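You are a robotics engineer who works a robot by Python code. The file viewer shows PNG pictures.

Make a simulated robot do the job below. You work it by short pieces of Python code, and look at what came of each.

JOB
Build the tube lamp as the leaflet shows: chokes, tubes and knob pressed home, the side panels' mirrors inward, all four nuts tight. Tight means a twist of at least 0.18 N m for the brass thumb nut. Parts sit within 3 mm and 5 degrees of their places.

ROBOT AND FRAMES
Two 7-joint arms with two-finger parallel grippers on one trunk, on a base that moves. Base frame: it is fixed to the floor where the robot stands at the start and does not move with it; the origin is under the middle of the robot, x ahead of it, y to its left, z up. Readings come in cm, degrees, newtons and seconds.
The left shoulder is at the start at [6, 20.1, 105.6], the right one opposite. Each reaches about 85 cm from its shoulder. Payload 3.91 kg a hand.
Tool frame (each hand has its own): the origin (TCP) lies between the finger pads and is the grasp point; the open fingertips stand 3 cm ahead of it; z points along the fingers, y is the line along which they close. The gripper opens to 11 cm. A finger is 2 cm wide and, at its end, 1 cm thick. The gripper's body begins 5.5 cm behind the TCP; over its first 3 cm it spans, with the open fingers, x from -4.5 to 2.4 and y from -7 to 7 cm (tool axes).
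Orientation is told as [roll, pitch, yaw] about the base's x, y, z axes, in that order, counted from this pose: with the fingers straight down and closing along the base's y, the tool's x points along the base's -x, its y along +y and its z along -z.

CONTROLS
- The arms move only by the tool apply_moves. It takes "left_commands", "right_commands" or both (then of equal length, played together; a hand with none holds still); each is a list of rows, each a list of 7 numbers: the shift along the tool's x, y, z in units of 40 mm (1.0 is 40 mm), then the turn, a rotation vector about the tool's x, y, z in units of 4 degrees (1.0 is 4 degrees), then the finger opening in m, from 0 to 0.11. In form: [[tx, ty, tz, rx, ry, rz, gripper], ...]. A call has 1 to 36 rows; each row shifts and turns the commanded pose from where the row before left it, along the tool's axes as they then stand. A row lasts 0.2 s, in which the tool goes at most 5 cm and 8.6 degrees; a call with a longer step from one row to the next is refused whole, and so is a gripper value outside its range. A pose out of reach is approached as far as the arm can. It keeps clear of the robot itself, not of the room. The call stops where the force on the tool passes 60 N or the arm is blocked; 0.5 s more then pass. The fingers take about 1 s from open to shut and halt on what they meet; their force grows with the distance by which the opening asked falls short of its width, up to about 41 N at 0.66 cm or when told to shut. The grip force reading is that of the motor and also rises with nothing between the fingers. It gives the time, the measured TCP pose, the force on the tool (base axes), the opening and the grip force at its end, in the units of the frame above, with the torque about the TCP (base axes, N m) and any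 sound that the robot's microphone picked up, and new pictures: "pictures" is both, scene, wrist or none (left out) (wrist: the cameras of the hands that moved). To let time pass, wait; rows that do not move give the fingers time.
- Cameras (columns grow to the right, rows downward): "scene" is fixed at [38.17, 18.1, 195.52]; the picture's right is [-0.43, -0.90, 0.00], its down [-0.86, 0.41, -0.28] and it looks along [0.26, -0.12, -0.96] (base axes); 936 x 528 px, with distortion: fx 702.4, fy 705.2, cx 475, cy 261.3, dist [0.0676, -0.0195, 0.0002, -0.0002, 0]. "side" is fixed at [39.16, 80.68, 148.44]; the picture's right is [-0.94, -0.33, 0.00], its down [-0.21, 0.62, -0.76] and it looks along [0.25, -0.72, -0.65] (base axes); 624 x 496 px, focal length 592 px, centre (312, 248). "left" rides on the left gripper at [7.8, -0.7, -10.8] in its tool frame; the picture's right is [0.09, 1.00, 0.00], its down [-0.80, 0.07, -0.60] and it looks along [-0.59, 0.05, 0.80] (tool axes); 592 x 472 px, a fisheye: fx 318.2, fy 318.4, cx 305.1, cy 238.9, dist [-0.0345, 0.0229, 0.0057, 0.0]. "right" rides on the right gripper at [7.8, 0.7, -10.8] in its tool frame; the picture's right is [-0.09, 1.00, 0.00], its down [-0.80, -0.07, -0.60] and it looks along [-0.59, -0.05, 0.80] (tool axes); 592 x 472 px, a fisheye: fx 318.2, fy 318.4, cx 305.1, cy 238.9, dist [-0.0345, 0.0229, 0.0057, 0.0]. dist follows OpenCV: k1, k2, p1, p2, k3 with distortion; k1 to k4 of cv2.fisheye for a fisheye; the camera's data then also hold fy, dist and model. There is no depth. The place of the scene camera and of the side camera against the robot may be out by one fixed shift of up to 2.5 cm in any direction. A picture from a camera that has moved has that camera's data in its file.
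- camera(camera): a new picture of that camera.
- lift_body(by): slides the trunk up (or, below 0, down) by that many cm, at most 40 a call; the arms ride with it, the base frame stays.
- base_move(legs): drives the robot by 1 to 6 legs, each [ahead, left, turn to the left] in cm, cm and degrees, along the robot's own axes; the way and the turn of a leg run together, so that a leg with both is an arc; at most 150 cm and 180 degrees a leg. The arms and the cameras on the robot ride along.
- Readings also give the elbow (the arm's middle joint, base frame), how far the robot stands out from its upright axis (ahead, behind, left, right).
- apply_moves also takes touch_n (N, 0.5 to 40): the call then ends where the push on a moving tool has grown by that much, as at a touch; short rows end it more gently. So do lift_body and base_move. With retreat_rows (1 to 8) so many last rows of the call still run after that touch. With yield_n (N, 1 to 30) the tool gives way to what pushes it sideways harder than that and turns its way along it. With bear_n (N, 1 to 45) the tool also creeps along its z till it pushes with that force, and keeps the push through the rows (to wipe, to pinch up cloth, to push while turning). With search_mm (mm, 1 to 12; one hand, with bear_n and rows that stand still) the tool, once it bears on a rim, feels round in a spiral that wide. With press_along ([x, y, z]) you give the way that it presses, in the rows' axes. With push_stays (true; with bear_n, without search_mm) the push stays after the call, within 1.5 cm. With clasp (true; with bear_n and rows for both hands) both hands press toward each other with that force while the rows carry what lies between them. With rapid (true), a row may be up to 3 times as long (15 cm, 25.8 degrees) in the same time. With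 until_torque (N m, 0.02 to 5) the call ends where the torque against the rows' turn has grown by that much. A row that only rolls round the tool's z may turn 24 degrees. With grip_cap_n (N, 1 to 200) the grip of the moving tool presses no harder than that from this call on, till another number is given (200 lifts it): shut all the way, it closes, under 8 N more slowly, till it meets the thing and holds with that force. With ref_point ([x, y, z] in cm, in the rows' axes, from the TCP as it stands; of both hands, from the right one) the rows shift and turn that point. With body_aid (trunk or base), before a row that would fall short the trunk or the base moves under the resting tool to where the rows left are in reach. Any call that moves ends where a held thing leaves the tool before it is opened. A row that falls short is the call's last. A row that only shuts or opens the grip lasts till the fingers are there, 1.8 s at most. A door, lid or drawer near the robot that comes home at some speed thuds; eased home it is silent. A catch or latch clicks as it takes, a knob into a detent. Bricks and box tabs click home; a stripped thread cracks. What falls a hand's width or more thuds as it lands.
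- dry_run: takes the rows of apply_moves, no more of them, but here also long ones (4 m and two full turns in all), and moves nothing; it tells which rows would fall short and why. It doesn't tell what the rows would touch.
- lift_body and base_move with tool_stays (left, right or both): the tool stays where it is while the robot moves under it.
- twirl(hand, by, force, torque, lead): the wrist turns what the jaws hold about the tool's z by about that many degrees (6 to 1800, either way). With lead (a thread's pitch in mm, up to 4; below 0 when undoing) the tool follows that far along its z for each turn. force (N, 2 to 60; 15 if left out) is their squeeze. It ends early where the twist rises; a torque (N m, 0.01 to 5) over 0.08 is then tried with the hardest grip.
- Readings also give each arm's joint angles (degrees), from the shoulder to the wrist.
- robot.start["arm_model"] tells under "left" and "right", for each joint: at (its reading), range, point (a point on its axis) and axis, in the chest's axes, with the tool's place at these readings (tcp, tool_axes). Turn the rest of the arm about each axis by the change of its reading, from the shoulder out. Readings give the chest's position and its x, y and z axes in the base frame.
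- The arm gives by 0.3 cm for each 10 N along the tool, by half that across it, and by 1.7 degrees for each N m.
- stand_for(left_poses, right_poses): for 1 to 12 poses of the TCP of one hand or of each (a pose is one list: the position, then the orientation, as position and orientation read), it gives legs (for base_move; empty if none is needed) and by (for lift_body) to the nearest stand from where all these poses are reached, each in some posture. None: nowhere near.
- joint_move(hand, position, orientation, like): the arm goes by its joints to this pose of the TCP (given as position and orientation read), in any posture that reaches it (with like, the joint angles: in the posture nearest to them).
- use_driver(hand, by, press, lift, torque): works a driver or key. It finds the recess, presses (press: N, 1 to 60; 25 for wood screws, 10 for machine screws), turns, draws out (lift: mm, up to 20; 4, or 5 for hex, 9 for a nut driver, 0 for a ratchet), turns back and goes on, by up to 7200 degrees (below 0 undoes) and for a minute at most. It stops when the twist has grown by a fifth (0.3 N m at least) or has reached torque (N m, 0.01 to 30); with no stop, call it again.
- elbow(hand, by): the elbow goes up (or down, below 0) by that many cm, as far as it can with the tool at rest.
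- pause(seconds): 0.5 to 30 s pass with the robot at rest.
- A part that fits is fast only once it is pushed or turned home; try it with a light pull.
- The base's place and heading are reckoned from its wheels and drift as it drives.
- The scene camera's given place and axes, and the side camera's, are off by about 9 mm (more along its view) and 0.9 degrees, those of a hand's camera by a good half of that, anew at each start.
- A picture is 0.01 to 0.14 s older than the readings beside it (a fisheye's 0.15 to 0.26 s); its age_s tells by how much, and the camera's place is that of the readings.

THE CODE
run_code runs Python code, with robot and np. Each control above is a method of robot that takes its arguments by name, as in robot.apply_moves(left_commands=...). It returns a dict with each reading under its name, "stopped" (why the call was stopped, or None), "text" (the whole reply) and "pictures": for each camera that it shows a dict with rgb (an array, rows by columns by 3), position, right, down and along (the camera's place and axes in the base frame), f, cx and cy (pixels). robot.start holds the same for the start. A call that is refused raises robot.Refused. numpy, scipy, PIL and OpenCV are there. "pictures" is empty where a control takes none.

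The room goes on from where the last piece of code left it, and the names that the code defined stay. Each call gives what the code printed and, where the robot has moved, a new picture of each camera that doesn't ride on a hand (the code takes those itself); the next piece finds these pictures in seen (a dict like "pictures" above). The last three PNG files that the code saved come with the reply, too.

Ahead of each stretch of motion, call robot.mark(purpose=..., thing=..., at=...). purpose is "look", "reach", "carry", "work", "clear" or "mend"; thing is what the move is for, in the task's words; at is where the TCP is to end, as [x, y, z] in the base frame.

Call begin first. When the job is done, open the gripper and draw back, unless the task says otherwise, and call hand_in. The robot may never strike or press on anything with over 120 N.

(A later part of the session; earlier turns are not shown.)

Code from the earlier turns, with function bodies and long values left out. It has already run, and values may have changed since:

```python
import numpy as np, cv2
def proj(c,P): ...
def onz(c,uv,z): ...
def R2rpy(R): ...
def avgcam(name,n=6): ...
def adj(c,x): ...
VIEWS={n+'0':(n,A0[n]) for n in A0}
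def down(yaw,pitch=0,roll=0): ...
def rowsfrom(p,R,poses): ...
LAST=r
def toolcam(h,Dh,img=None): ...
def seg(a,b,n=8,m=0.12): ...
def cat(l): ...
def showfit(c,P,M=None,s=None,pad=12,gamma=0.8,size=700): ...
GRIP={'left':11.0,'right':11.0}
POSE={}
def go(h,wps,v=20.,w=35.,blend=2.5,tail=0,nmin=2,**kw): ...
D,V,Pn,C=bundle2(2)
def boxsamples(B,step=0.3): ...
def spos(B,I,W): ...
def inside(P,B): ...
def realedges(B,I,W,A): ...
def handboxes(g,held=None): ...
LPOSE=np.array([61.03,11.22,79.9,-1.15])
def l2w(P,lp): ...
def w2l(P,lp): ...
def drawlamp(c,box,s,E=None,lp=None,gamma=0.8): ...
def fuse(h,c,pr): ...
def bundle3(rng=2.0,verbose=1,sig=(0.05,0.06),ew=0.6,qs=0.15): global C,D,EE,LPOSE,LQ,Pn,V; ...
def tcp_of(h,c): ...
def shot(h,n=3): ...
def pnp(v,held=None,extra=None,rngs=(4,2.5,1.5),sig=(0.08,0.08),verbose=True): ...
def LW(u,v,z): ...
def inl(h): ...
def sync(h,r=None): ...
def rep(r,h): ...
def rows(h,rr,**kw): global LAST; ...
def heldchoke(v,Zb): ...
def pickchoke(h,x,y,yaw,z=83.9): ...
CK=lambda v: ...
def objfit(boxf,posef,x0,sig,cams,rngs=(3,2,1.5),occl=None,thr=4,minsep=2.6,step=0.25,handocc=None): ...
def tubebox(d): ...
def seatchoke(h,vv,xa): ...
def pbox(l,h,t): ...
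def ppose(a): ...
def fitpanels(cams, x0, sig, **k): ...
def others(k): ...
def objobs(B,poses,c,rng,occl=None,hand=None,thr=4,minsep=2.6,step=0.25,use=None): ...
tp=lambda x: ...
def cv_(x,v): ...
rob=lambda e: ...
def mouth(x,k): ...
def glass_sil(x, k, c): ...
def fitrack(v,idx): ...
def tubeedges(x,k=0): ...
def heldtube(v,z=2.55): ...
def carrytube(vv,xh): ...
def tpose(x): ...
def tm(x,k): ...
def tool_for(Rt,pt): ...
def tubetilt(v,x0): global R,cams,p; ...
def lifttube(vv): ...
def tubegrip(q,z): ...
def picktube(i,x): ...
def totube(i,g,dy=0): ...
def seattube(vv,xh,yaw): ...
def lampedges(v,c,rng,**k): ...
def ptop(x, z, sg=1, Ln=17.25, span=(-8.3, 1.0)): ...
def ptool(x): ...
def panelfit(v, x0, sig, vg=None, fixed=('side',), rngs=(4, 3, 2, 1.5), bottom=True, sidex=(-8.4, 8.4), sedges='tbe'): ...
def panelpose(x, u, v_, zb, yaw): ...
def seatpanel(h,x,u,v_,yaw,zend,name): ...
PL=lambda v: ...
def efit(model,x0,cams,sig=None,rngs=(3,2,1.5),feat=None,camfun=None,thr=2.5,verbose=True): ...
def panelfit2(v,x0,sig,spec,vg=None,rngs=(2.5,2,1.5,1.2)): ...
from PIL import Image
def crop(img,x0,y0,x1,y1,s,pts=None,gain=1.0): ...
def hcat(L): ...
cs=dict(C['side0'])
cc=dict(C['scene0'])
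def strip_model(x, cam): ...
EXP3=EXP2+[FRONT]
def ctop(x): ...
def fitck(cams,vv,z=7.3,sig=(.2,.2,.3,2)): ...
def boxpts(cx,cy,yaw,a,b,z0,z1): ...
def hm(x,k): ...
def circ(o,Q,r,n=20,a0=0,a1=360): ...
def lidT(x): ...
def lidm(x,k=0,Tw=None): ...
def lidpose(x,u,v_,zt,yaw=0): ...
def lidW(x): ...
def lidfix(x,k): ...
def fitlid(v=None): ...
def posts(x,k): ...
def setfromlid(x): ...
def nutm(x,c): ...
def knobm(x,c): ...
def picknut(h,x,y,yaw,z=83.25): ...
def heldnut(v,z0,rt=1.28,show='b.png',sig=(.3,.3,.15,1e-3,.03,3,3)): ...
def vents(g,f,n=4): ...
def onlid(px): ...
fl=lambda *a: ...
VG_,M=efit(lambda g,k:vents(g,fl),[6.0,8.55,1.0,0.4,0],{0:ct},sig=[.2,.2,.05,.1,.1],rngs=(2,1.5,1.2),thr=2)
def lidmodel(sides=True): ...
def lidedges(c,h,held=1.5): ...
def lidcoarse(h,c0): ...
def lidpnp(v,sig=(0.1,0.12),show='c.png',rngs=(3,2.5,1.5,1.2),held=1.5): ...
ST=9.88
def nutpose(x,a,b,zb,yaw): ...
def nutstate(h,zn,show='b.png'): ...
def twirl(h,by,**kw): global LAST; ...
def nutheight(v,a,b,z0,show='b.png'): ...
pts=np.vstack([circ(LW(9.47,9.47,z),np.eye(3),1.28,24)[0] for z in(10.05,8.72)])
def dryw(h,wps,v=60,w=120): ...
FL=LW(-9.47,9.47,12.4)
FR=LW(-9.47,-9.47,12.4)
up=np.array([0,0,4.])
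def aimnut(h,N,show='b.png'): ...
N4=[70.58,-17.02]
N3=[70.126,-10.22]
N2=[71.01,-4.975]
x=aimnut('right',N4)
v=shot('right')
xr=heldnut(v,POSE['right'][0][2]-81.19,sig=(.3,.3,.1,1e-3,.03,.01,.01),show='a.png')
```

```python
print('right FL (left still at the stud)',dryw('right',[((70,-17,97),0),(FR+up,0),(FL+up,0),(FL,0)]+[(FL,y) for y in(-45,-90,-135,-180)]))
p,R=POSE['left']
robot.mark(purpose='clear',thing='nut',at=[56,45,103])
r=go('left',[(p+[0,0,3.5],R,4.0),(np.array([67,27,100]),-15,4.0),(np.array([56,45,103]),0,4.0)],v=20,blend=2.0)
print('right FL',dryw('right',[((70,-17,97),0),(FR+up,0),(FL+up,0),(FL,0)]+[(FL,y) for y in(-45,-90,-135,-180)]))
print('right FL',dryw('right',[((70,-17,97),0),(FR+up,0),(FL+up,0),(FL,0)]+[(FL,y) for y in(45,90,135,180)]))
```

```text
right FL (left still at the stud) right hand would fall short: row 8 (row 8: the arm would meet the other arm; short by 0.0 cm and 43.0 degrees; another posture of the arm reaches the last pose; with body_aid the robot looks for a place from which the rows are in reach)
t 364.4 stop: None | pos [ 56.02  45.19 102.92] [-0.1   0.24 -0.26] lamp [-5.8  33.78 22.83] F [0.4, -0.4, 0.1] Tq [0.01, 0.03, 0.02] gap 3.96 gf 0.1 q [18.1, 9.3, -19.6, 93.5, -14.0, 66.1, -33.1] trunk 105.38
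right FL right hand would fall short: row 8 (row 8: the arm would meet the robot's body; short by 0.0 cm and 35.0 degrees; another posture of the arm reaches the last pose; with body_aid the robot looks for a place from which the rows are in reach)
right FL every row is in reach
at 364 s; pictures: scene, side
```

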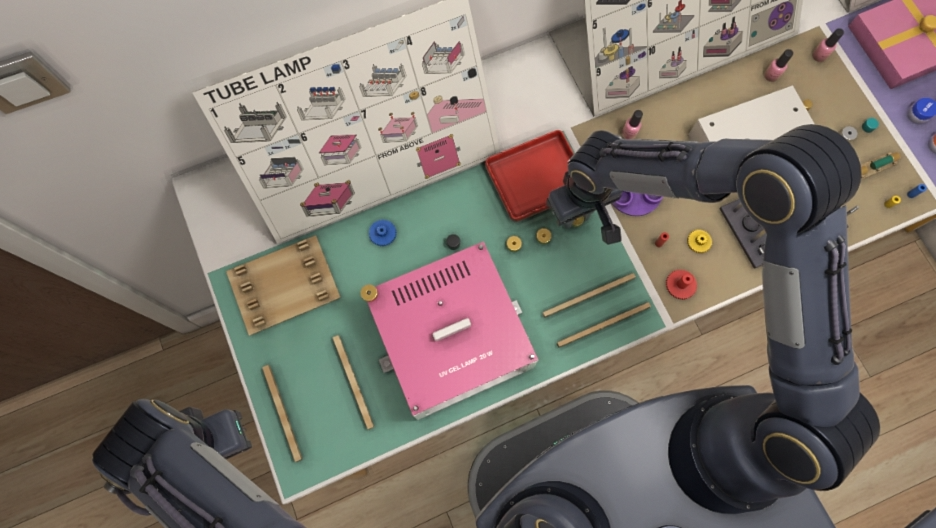

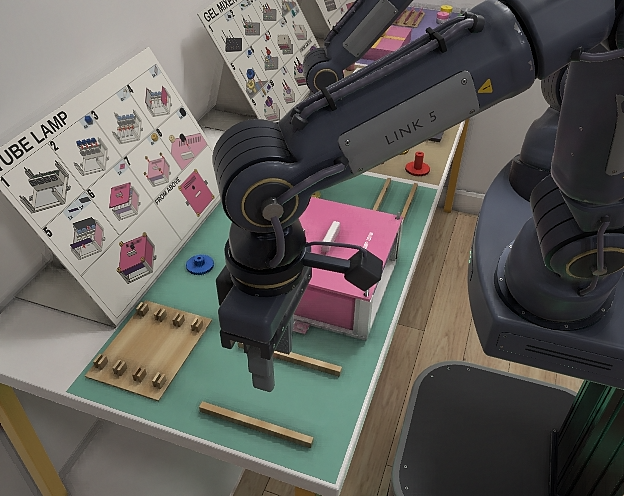

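```python
NH=1.36
def lidscene(x,k):
    Q,o=lidW([x[0],x[1],8.72,x[2],0,0]);f=lambda *a:o+Q@np.array(a);S_=10.275
    return cat([vents(VG_,f,3),seg(f(S_,-8,0),f(S_,7.5,0),24,0),seg(f(-8,-S_,0),f(-2,-S_,0),8,0),seg(f(2,-S_,0),f(8,-S_,0),8,0),seg(f(-8,S_,0),f(7.5,S_,0),20,0)])
cc['rgb']=avgcam('scene',6)[0]['rgb']
xx,M=efit(lidscene,[0.05,0.03,0],{'scene':cc},sig=[.3,.3,.5],rngs=(2,1.5,1.2),thr=2)
LIDP=np.array([xx[0],xx[1],8.72,xx[2],0,0])
p,R=POSE['right'];YW=45
pe,Re,_=nutpose(xr,-1,-1,ST+0.7,YW)
robot.mark(purpose='carry',thing='nut',at=list(pe))
r=go('right',[(p+[0,0,4],R,0),(np.array([63,-11,95]),20,0),(pe+[0.5,-1.0,1.6],Re,0),(pe,Re,0)],v=17,blend=1.8,tail=2)
v=shot('right');lidpnp(v)
xr=heldnut(v,2.0,sig=(.3,.3,.05,1e-3,.03,.01,.01))
Image.fromarray(C[v]['rgb'].astype(np.uint8)).resize((1184,944)).save('a.png')
p,R=POSE['right'];print('nut bottom',w2l(p+R@(xr[:3]+[0,0,NH]),LPOSE).round(2))
```

```text
x [0.113, 0.033, -0.018] sd [0.006, 0.006, 0.046] n 190 med 0.06
t 368.1 stop: None | pos [51.63  2.04 93.97] [-9.000e-02 -3.000e-02  4.516e+01] lamp [-9.34 -9.45 13.88] F [-0.7, 0.2, -0.6] Tq [0.03, -0.01, -0.04] gap 2.32 gf 40.9 q [-40.0, 38.3, 9.8, 111.5, -25.8, 49.1, 23.7] trunk 105.38
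view right70
numpy/_core/fromnumeric.py:3860: RuntimeWarning: Mean of empty slice.
  return _methods._mean(a, axis=axis, dtype=dtype,
numpy/_core/_methods.py:144: RuntimeWarning: invalid value encountered in scalar divide
  ret = ret.dtype.type(ret / rcount)
x [0.0, 0.0, 0.0, 0.0, -0.0, 0.0] sd [0.1, 0.1, 0.1, 0.12, 0.12, 0.12] n 0 med nan
tcp in lamp [-9.34 -9.44 13.88] [-9.000e-02 -3.000e-02  4.516e+01]
x [0.106, -0.014, 2.073, 1.28, 0.348, -0.0, 0.0] sd [0.02, 0.005, 0.032, 0.001, 0.005, 0.01, 0.01] n 36 med 0.15
nut bottom [-9.4  -9.53 10.45]
at 368 s; pictures: scene, side, c.png, b.png, a.png
```

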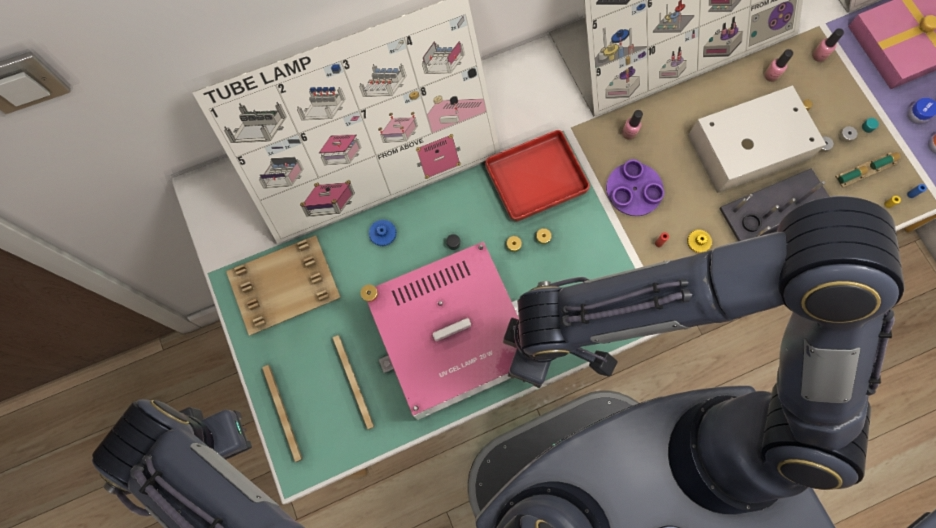

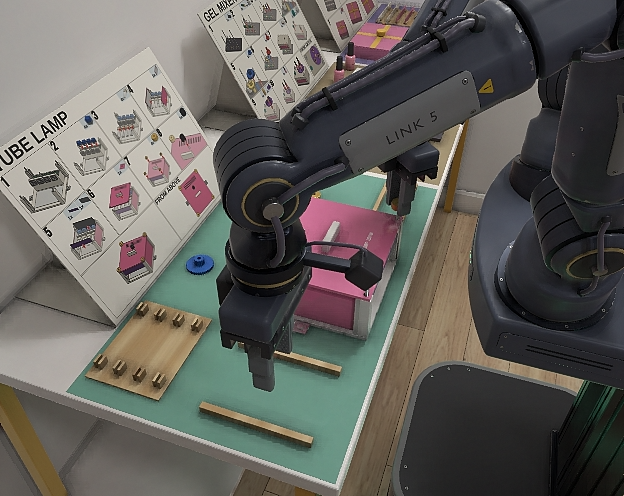

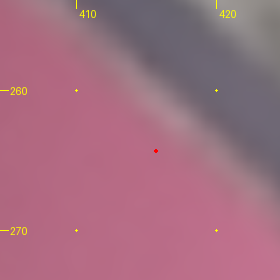

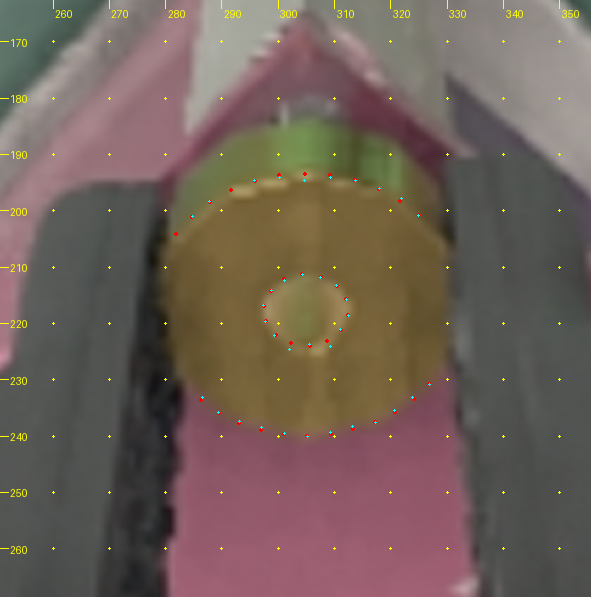

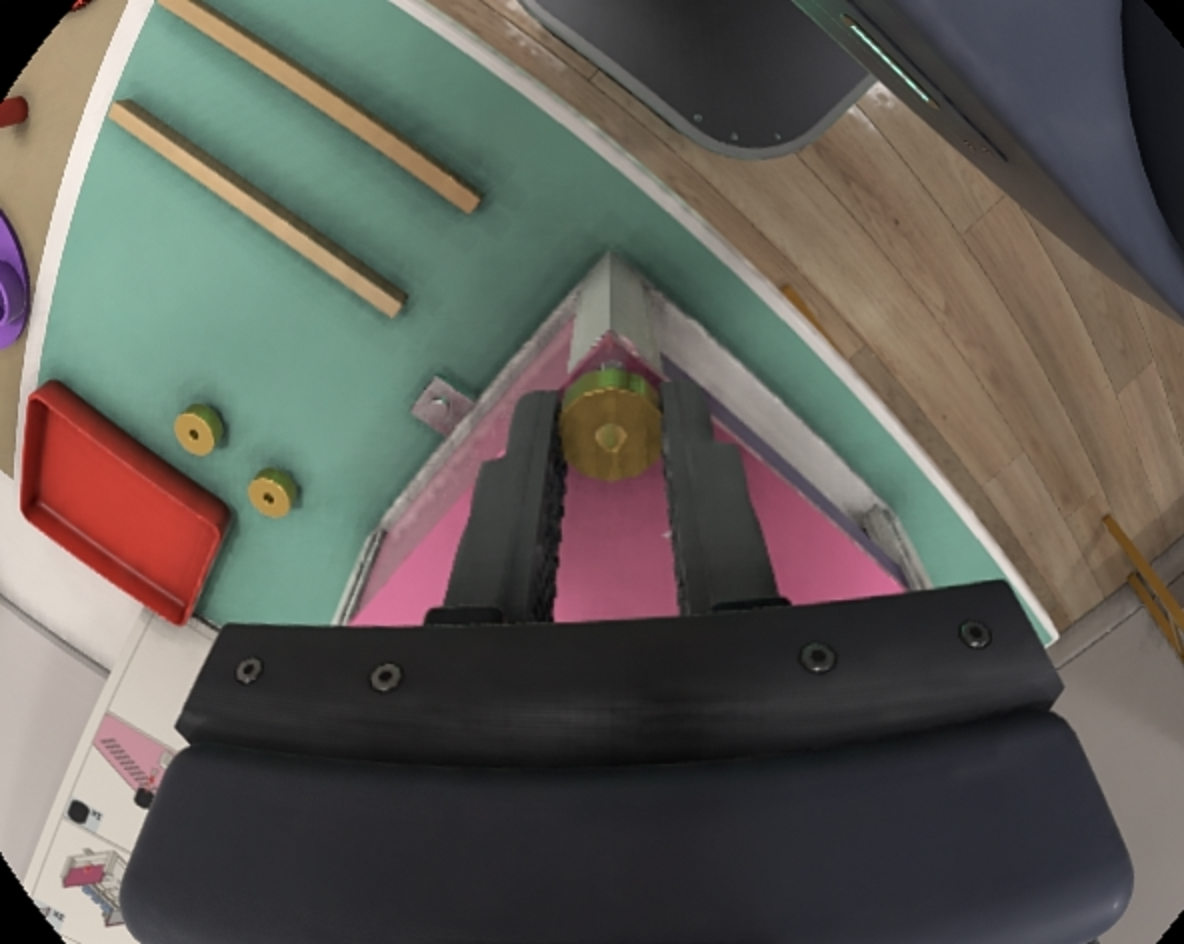

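```python
LIDB=(-10.2,10.4,-10.25,10.3,8.21,8.72)
NUT_HELD=[(-1.4,1.5,-1.4,1.4,1.9,3.5)]
E=pnp(v,NUT_HELD,EXP3+[LIDB])
def cornerview(v,a,b,show='b.png'):
    c=C[v];f,S_=lidmodel()
    P=np.vstack([seg(f(a*S_,b*S_,0),f(a*S_,-b*S_,0),40,0)[0],seg(f(a*S_,b*S_,0),f(-a*S_,b*S_,0),40,0)[0],
       circ(f(a*9.47,b*9.47,0),np.eye(3),0.4,12)[0],seg(LW(a*10.25,b*10.25,0),LW(a*10.25,b*10.25,8.2),10,0)[0]])
    Image.fromarray(crop(c['rgb'],200,110,420,300,6,proj(c,P),gain=1.3)).save(show)
cornerview(v,-1,-1)
p,R=POSE['right']
xr=np.array([0.14,-0.01,2.02]);print('nut bottom',w2l(p+R@(xr[:3]+[0,0,NH]),LPOSE).round(2))
for N in (N2,N3): efit(lambda x,k:nutm(x,C[v]),[N[0],N[1],81.19,1.277,0.31],{v:C[v]},sig=[.3,.3,.002,.02,.05],rngs=(3,2,1.5),thr=2)
```

```text
pnp [ 0.06  0.12 -0.   -0.02 -0.02  0.15] n 89 med 0.23 tcp in lamp [-9.3  -9.34 13.96] [-2.000e-02 -6.000e-02  4.503e+01]
nut bottom [-9.38 -9.45 10.58]
x [70.949, -4.994, 81.19, 1.276, 0.293] sd [0.011, 0.01, 0.002, 0.008, 0.013] n 36 med 0.12
x [70.086, -10.217, 81.19, 1.283, 0.272] sd [0.011, 0.01, 0.002, 0.008, 0.012] n 36 med 0.12
at 368 s; pictures: b.png
```

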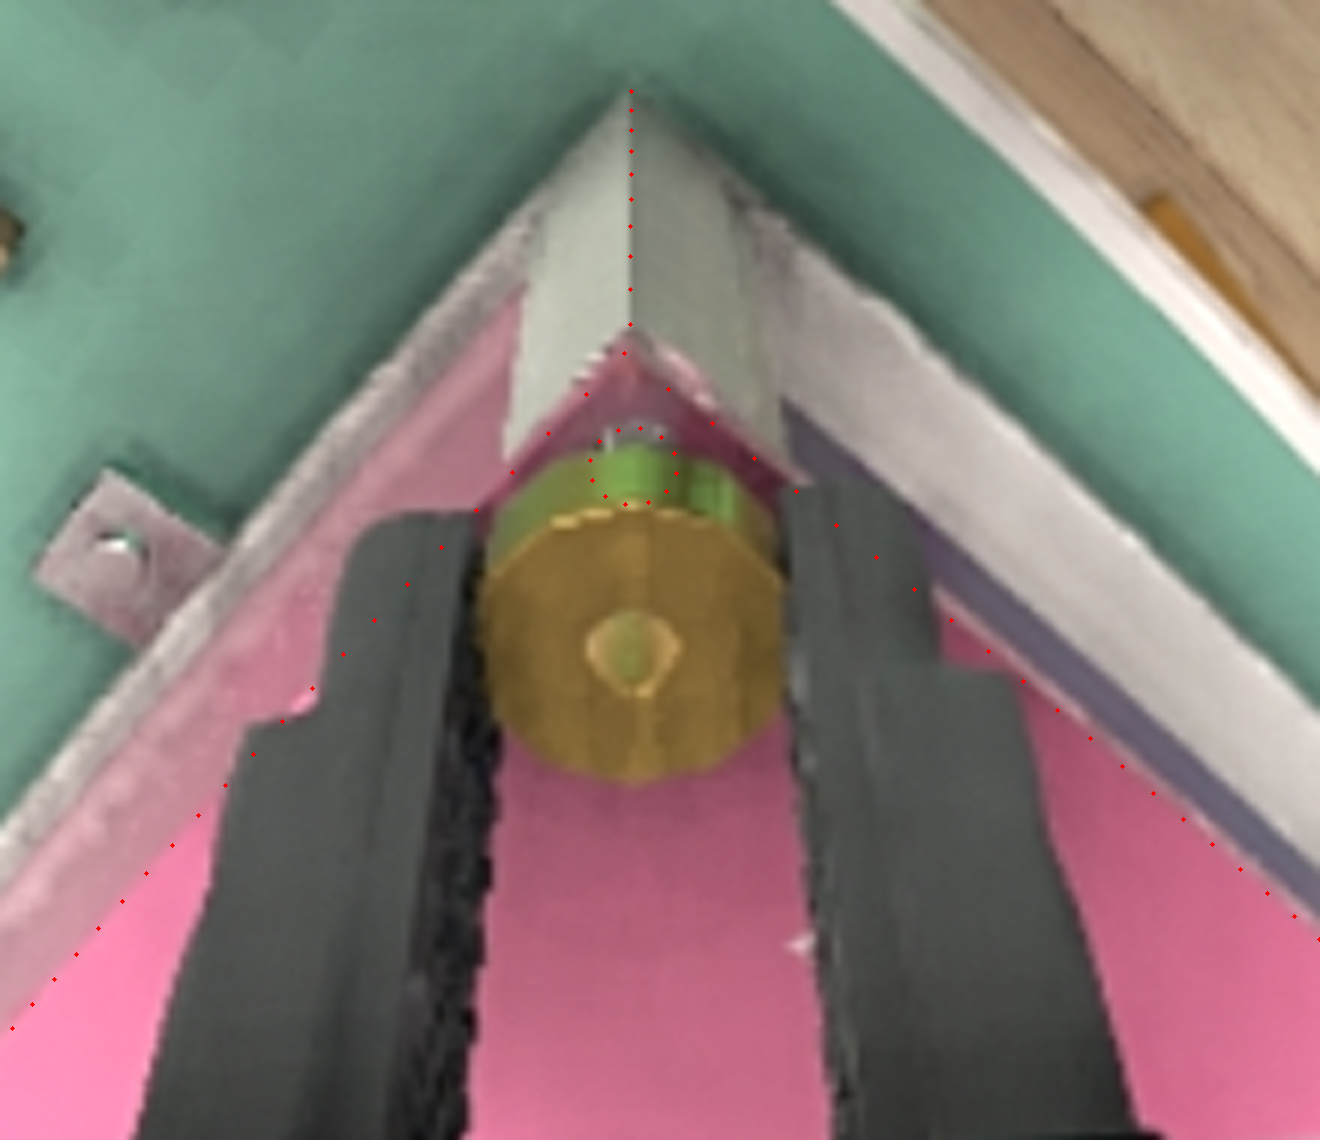

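```python
robot.mark(purpose='work',thing='nut',at=list(nutpose(xr,-1,-1,9.1,YW)[0]))
r=go('right',[nutpose(xr,-1,-1,ST+0.3,YW),nutpose(xr,-1,-1,8.8,YW)],v=1.2,blend=0.1,touch_n=4,tail=1)
v=shot('right');E=pnp(v,NUT_HELD,EXP3+[LIDB])
x=heldnut(v,2.02,sig=(.3,.3,.05,1e-3,.03,.01,.01),show=None)
p,R=POSE['right'];print('nut bottom',w2l(p+R@(x[:3]+[0,0,NH]),LPOSE).round(2))
cornerview(v,-1,-1)
```

```text
t 370.2 stop: stopped in row 8 (right hand): the force on the tool changed by as much as was asked; the commanded pose now lies on the row's line, as far along as the tool got | pos [51.48  2.26 92.66] [ 0.14 -0.14 45.12] lamp [-9.5  -9.23 12.57] F [0.1, 2.4, -1.0] Tq [0.07, 0.02, -0.04] gap 2.32 gf 41.5 q [-40.1, 39.9, 9.1, 112.4, -26.8, 46.5, 24.5] trunk 105.43
   > stopped in row 8 (right hand): the force on the tool changed by as much as was asked; the commanded pose now lies on the row's line, as far along as the tool got
view right71
pnp [-0.23 -0.01  0.09  0.1   0.05 -0.11] n 75 med 0.32 tcp in lamp [-9.33 -9.37 12.49] [ 1.200e-01 -4.000e-02  4.524e+01]
x [0.09, -0.003, 2.086, 1.28, 0.345, -0.0, 0.0] sd [0.02, 0.005, 0.032, 0.001, 0.005, 0.01, 0.01] n 35 med 0.14
nut bottom [-9.4  -9.43  9.04]
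at 370 s; pictures: scene, side, b.png
```

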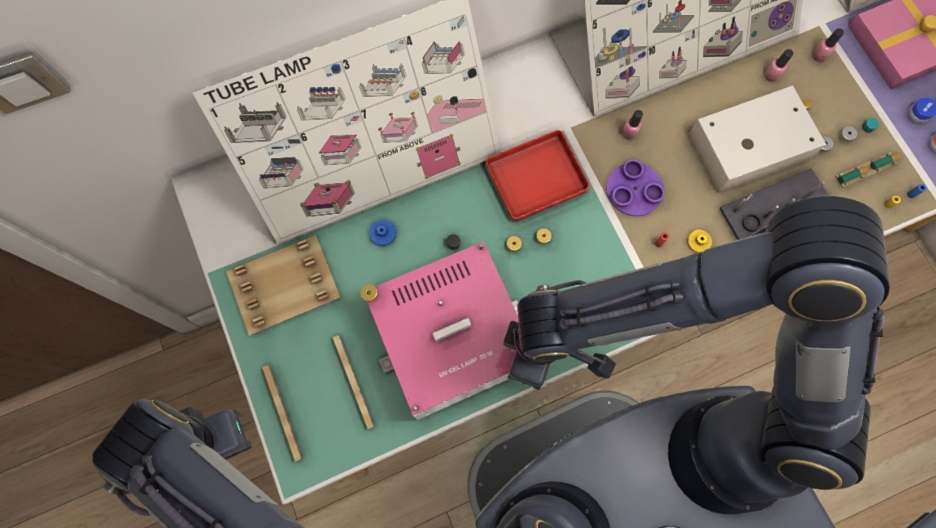

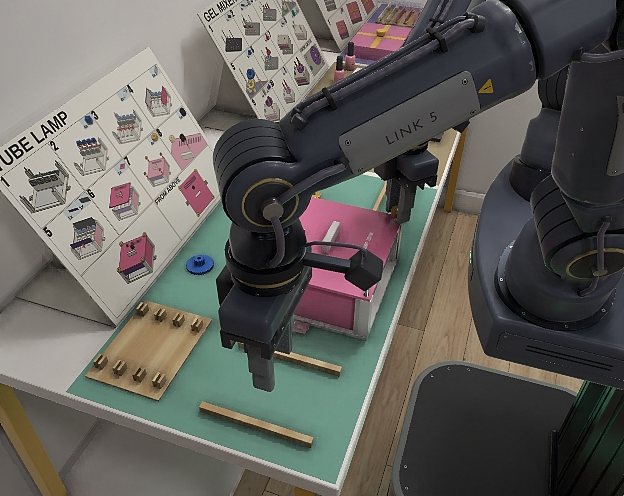

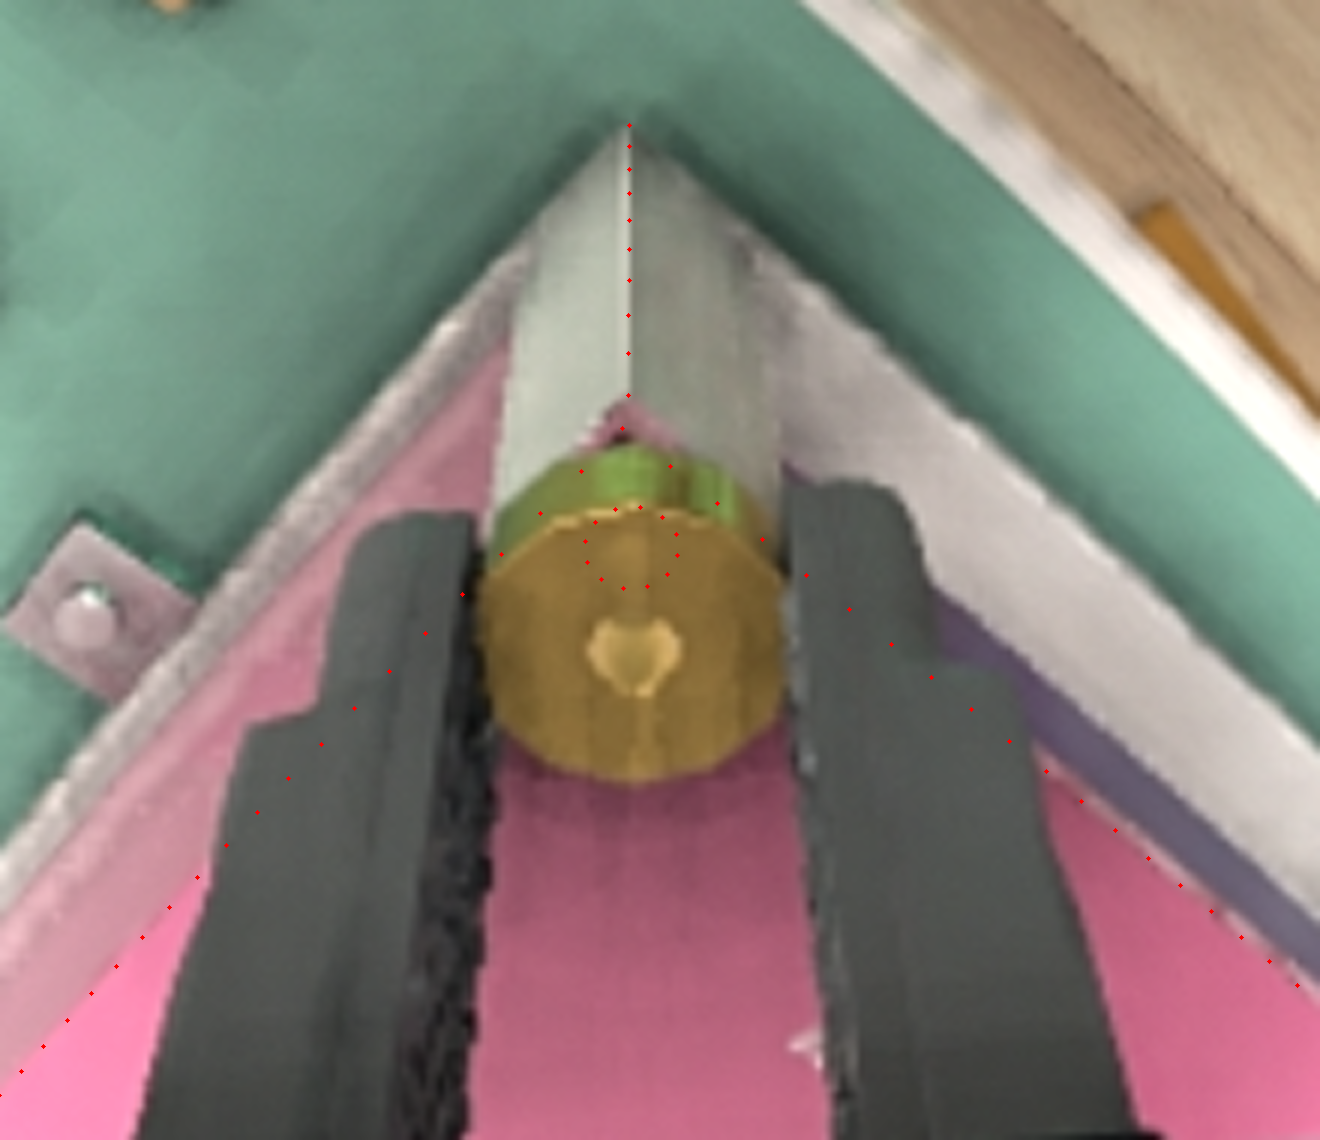

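```python
robot.mark(purpose='work',thing='nut',at=list(nutpose(xr,-1,-1,8.72,YW)[0]))
r=twirl('right',1800,lead=1.0,torque=0.27)
NUTON=[(1,1),(-1,-1)]
v=shot('right');E=pnp(v,[(-1.4,1.5,-1.4,1.4,1.9,3.7)],EXP3+[LIDB])
Image.fromarray(C[v]['rgb'].astype(np.uint8)).resize((1184,944)).save('a.png')
nutheight(v,-1,-1,10.1)
```

```text
t 430.9 stop: None | pos [51.2   2.05 92.38] [  -0.35    0.43 -136.61] lamp [-9.77 -9.44 12.3 ] F [-0.6, 0.6, -0.5] Tq [-0.02, 0.04, 0.03] gap 3.67 gf 0.1 q [-80.3, 49.0, -43.2, 113.2, 25.0, 44.7, 160.7] trunk 105.43
   > fingers rolled: 1080.0
   > strokes: 7
view right72
Traceback (most recent call last):
  File "code133", line 4, in <module>
    v=shot('right');E=pnp(v,[(-1.4,1.5,-1.4,1.4,1.9,3.7)],EXP3+[LIDB])
                      ~~~^^^^^^^^^^^^^^^^^^^^^^^^^^^^^^^^^^^^^^^^^^^^^
  File "code23", line 13, in pnp
    I,W,qq,n=E=lampedges(v,adj(c0,D[h]+x),rng);Pw=l2w(spos(B,I,W),LPOSE)
    ^^^^^^^^
TypeError: cannot unpack non-iterable NoneType object
at 431 s; pictures: scene, side
```

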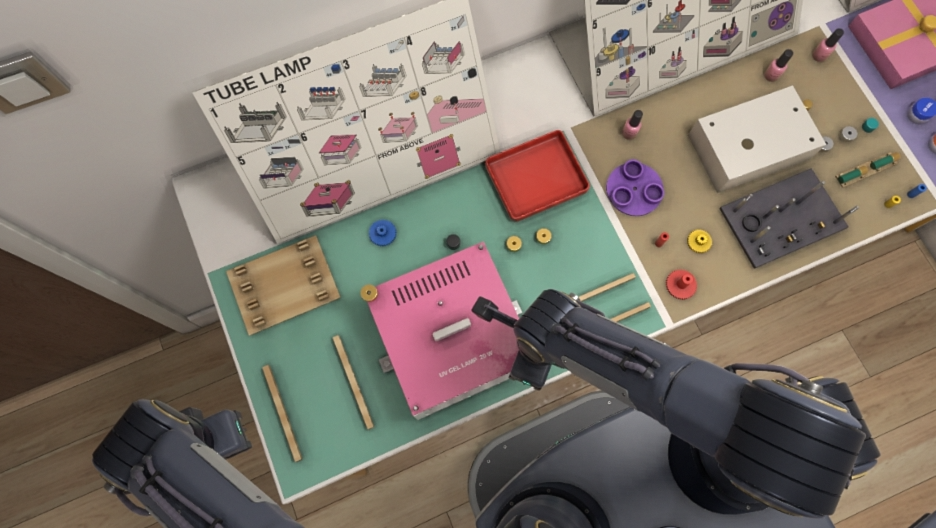

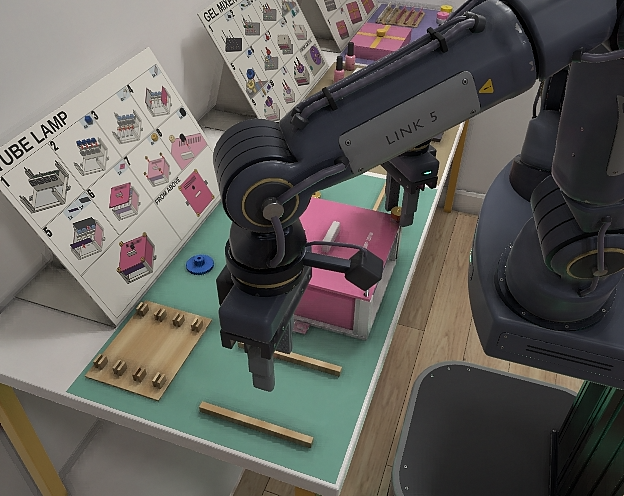

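```python
lidpnp(v,held=2.5)
Image.fromarray(C[v]['rgb'].astype(np.uint8)).resize((1184,944)).save('a.png')
nutheight(v,-1,-1,10.2)
x=heldnut(v,2.1,sig=(.3,.3,.02,1e-3,.03,.01,.01),show=None)
```

```text
x [-0.03, 0.027, 0.003, -0.038, 0.067, -0.227] sd [0.034, 0.026, 0.1, 0.106, 0.108, 0.063] n 27 med 0.16
tcp in lamp [-9.8  -9.45 12.31] [  -0.43    0.4  -136.39]
x [-0.007, 0.116, 10.463] sd [0.01, 0.012, 0.023] n 23 med 0.65
x [-0.152, -0.048, 2.117, 1.28, 0.312, 0.0, 0.0] sd [0.012, 0.008, 0.019, 0.001, 0.007, 0.01, 0.01] n 37 med 0.53
at 431 s; pictures: c.png, a.png, b.png
```

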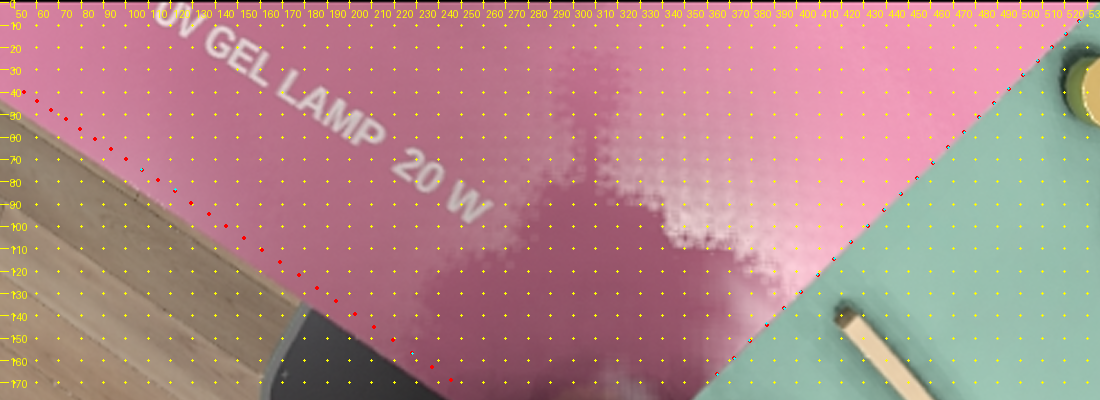

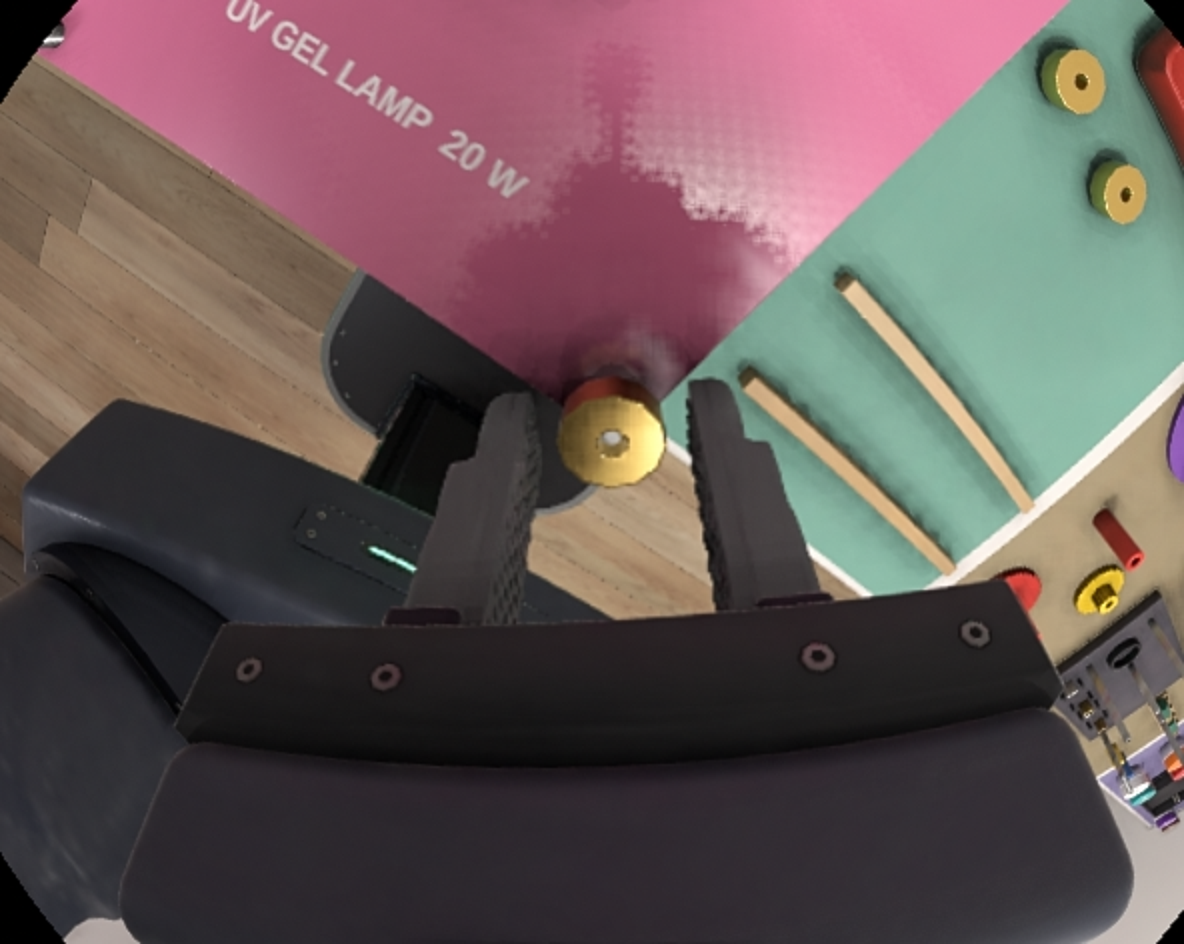

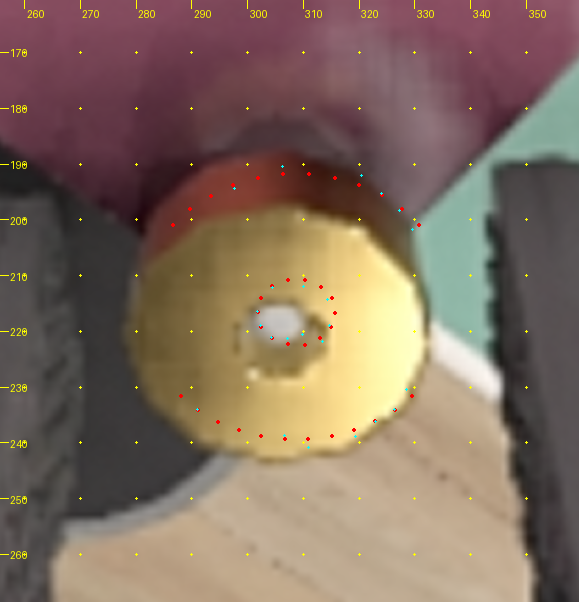

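```python
r=twirl('right',900,lead=1.0,torque=0.27)
v=shot('right')
Image.fromarray(C[v]['rgb'].astype(np.uint8)).resize((1184,944)).save('a.png')
x=heldnut(v,2.1,sig=(.3,.3,.1,1e-3,.03,.01,.01))
```

```text
t 493.4 stop: None | pos [51.24  2.   92.41] [  -0.18   -0.66 -136.28] lamp [-9.73 -9.49 12.32] F [-0.6, -0.6, 0.3] Tq [-0.01, -0.02, -0.02] gap 3.71 gf 0.0 q [-81.6, 50.5, -45.2, 112.3, 26.8, 46.9, 159.1] trunk 105.43
   > fingers rolled: 900.0
   > strokes: 6
view right73
x [0.028, 0.026, 2.157, 1.28, 0.187, 0.0, 0.0] sd [0.044, 0.007, 0.065, 0.001, 0.004, 0.01, 0.01] n 26 med 0.19
at 493 s; pictures: scene, side, a.png, b.png
```

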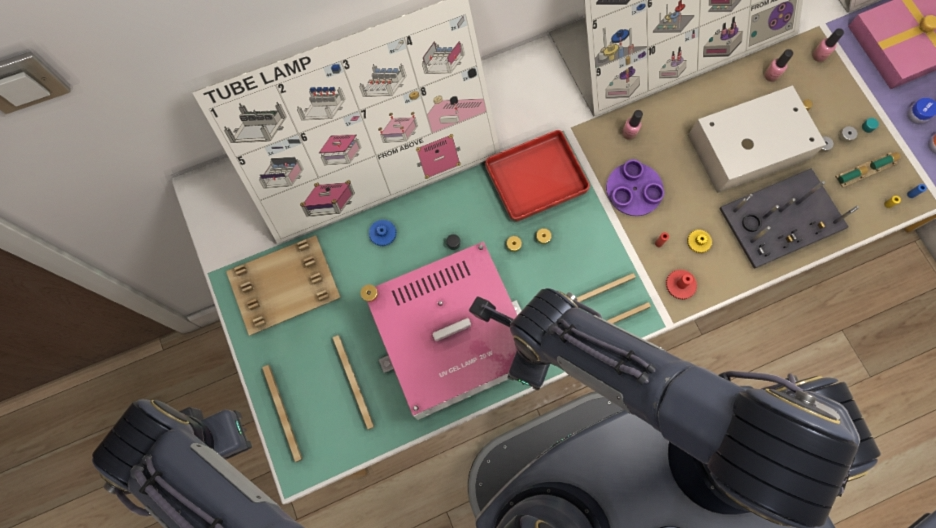

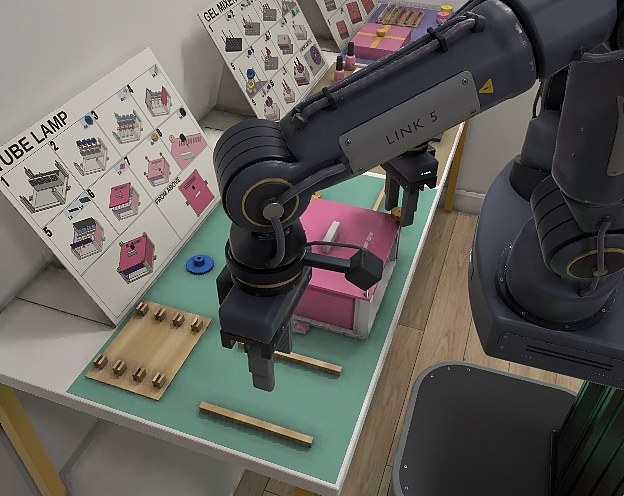

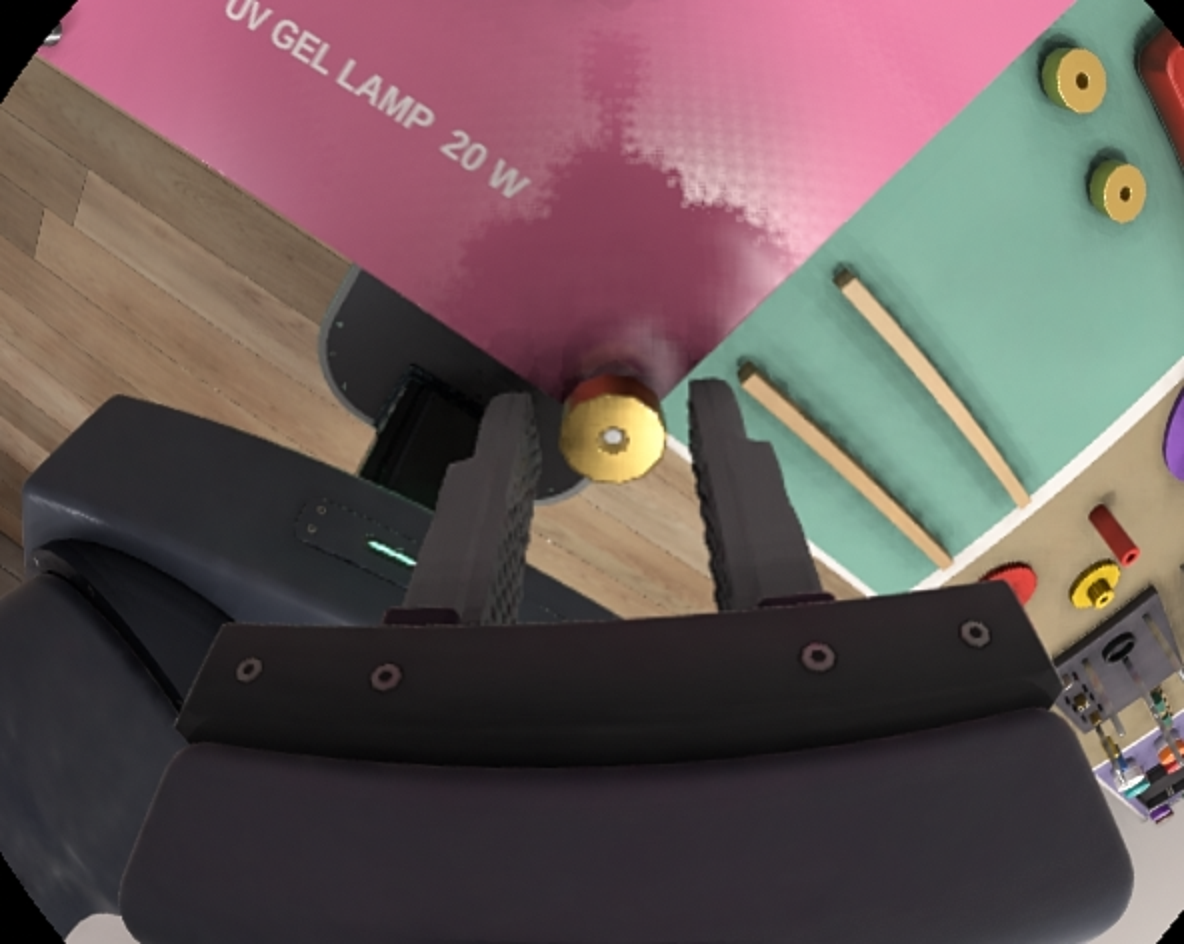

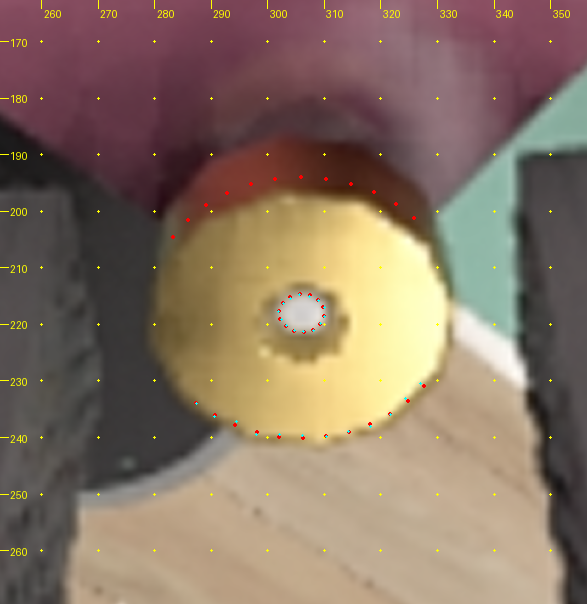

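```python
print(r['text'][-400:])
def nutbore(v,show=None,z0=2.1,x0=(0,0)):
    h=VIEWS[v][0];ct=toolcam(h,D[h],C[v]['rgb']);I=np.eye(3)
    return ct
ims=[]
for vv in ('left66','left67','right71','right72','right73'):
    cx=312 if vv[0]=='l' else 306;cy=212 if vv[0]=='l' else 218
    ims.append(crop(C[vv]['rgb'],cx-14,cy-14,cx+14,cy+14,10,gain=1.0))
Image.fromarray(hcat(ims)).save('a.png')
for vv in ('right72','right73'):
    h,c0=VIEWS[vv];PT=lidedges(adj(c0,D[h]),h,2.5)
    def mm(x,k):
        e=[PT]
        for N in(N2,N3): e.append(nutm([N[0],N[1],81.19,1.277,0.31],C[vv]))
        return cat(e)
    x,M=efit(mm,np.array([-.15,-.15,0,0,0,0]),{0:None},sig=[.3]*3+[.15]*3,rngs=(9,6,4,2.5,1.5),camfun=lambda x,k:adj(c0,D[h]+x),thr=2)
    C[vv]=adj(c0,D[h]+x);P_=tcp_of(h,C[vv]);print('tcp',w2l(P_[0],LPOSE).round(2),R2rpy(P_[1]).round(2))
    showfit(C[vv],mm(x,0)[0],M[0],size=1100,pad=10).save('c.png')
    nutheight(vv,-1,-1,10.15)
POSE['right']=P_
```

```text
_gripper_force: 0.0
right_joint angles: [-81.6, 50.5, -45.2, 112.3, 26.8, 46.9, 159.1]
right_elbow: [30.61, -6.85, 134.58]
trunk travel left (down, up): [-49.9, 9.1]
robot x, y, heading: [20.69, -3.47, 0.1]
stands out: [40.6, 28.7, 54.3, 28.7]
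chest position: [20.94, -3.29, 105.43]
chest axes: [[1.0, 0.0021, -0.0011], [-0.0021, 1.0, -0.0014], [0.0011, 0.0014, 1.0]]
fingers rolled: 900.0
strokes: 6
x [0.234, -0.317, -0.06, -0.274, 0.058, -0.105] sd [0.02, 0.018, 0.046, 0.087, 0.078, 0.024] n 122 med 0.13
tcp [-9.42 -9.48 12.19] [  -0.39    0.16 -136.49]
x [-0.004, -0.078, 10.139] sd [0.01, 0.011, 0.021] n 34 med 0.84
x [0.177, -0.336, -0.217, -0.233, -0.119, -0.024] sd [0.022, 0.02, 0.051, 0.093, 0.086, 0.025] n 122 med 0.13
tcp [-9.36 -9.38 12.32] [  -0.31   -0.88 -136.33]
x [-0.004, -0.065, 10.12] sd [0.009, 0.011, 0.021] n 36 med 0.34
at 493 s; pictures: a.png, c.png, b.png
```

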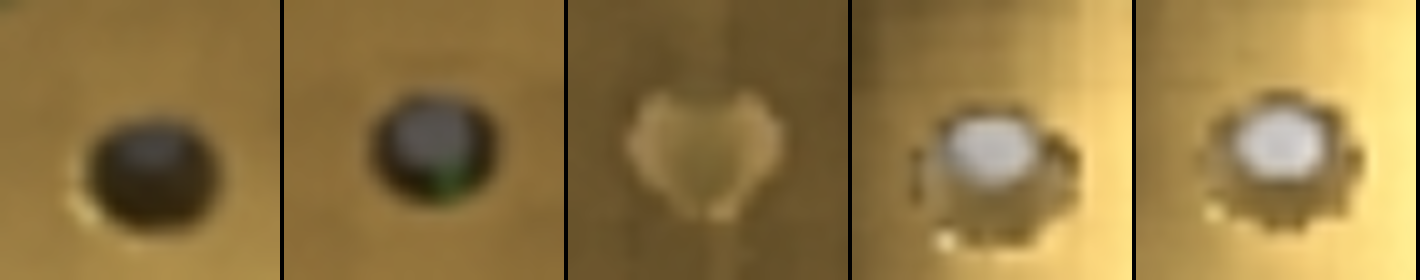

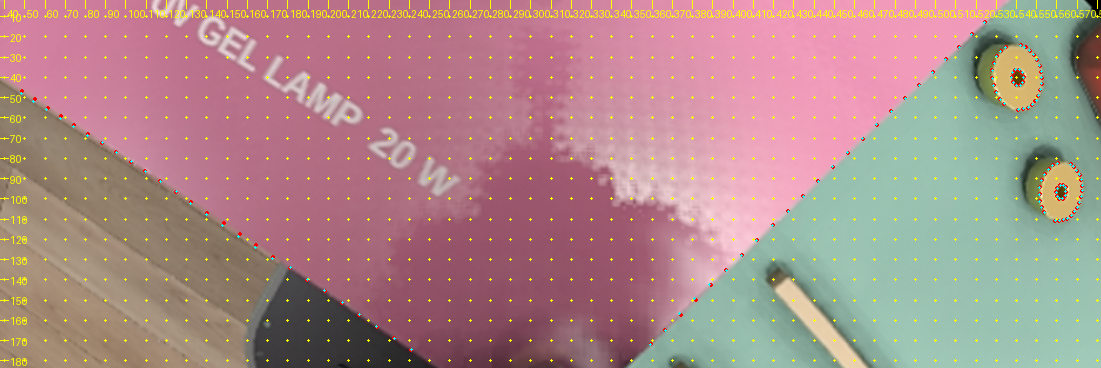

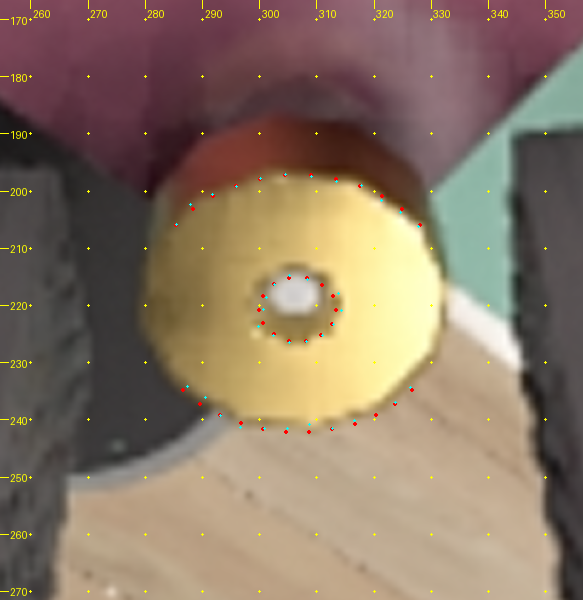

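```python
robot.mark(purpose='work',thing='nut',at=list(LW(-9.47,-9.47,12.25)))
GRIP['right']=3.9
p,R=POSE['right']
c0=LW(-9.47,-9.47,12.3)
r=go('right',[(c0,-90,4.0),(c0,-45,4.0),(c0,0,4.0)],w=42,blend=0.0,tail=2)
v=shot('right');E=pnp(v,[(-1.4,1.5,-1.4,1.4,1.9,3.7)],EXP3+[LIDB])
Image.fromarray(C[v]['rgb'].astype(np.uint8)).resize((1184,944)).save('a.png')
nutheight(v,-1,-1,10.1)
x=heldnut(v,w2l(POSE['right'][0],LPOSE)[2]-10.1,sig=(.3,.3,.02,1e-3,.03,.01,.01),show='c.png')
```

```text
t 497.7 stop: None | pos [51.36  1.98 92.46] [ 0.12 -0.52  0.1 ] lamp [-9.61 -9.5  12.37] F [-0.5, -1.3, -0.5] Tq [0.03, -0.01, -0.01] gap 3.92 gf 0.1 q [-56.6, 40.1, -11.3, 113.3, -10.0, 42.0, 55.2] trunk 105.43
view right74
pnp [-0.02  0.    0.   -0.04 -0.01 -0.05] n 153 med 0.24 tcp in lamp [-9.6  -9.53 12.37] [ 0.09 -0.55  0.13]
x [0.009, -0.005, 10.166] sd [0.009, 0.006, 0.016] n 37 med 0.23
x [-0.167, 0.04, 2.282, 1.28, 0.316, 0.0, 0.0] sd [0.012, 0.006, 0.018, 0.001, 0.005, 0.01, 0.01] n 38 med 0.25
at 498 s; pictures: scene, side, a.png, b.png, c.png
```

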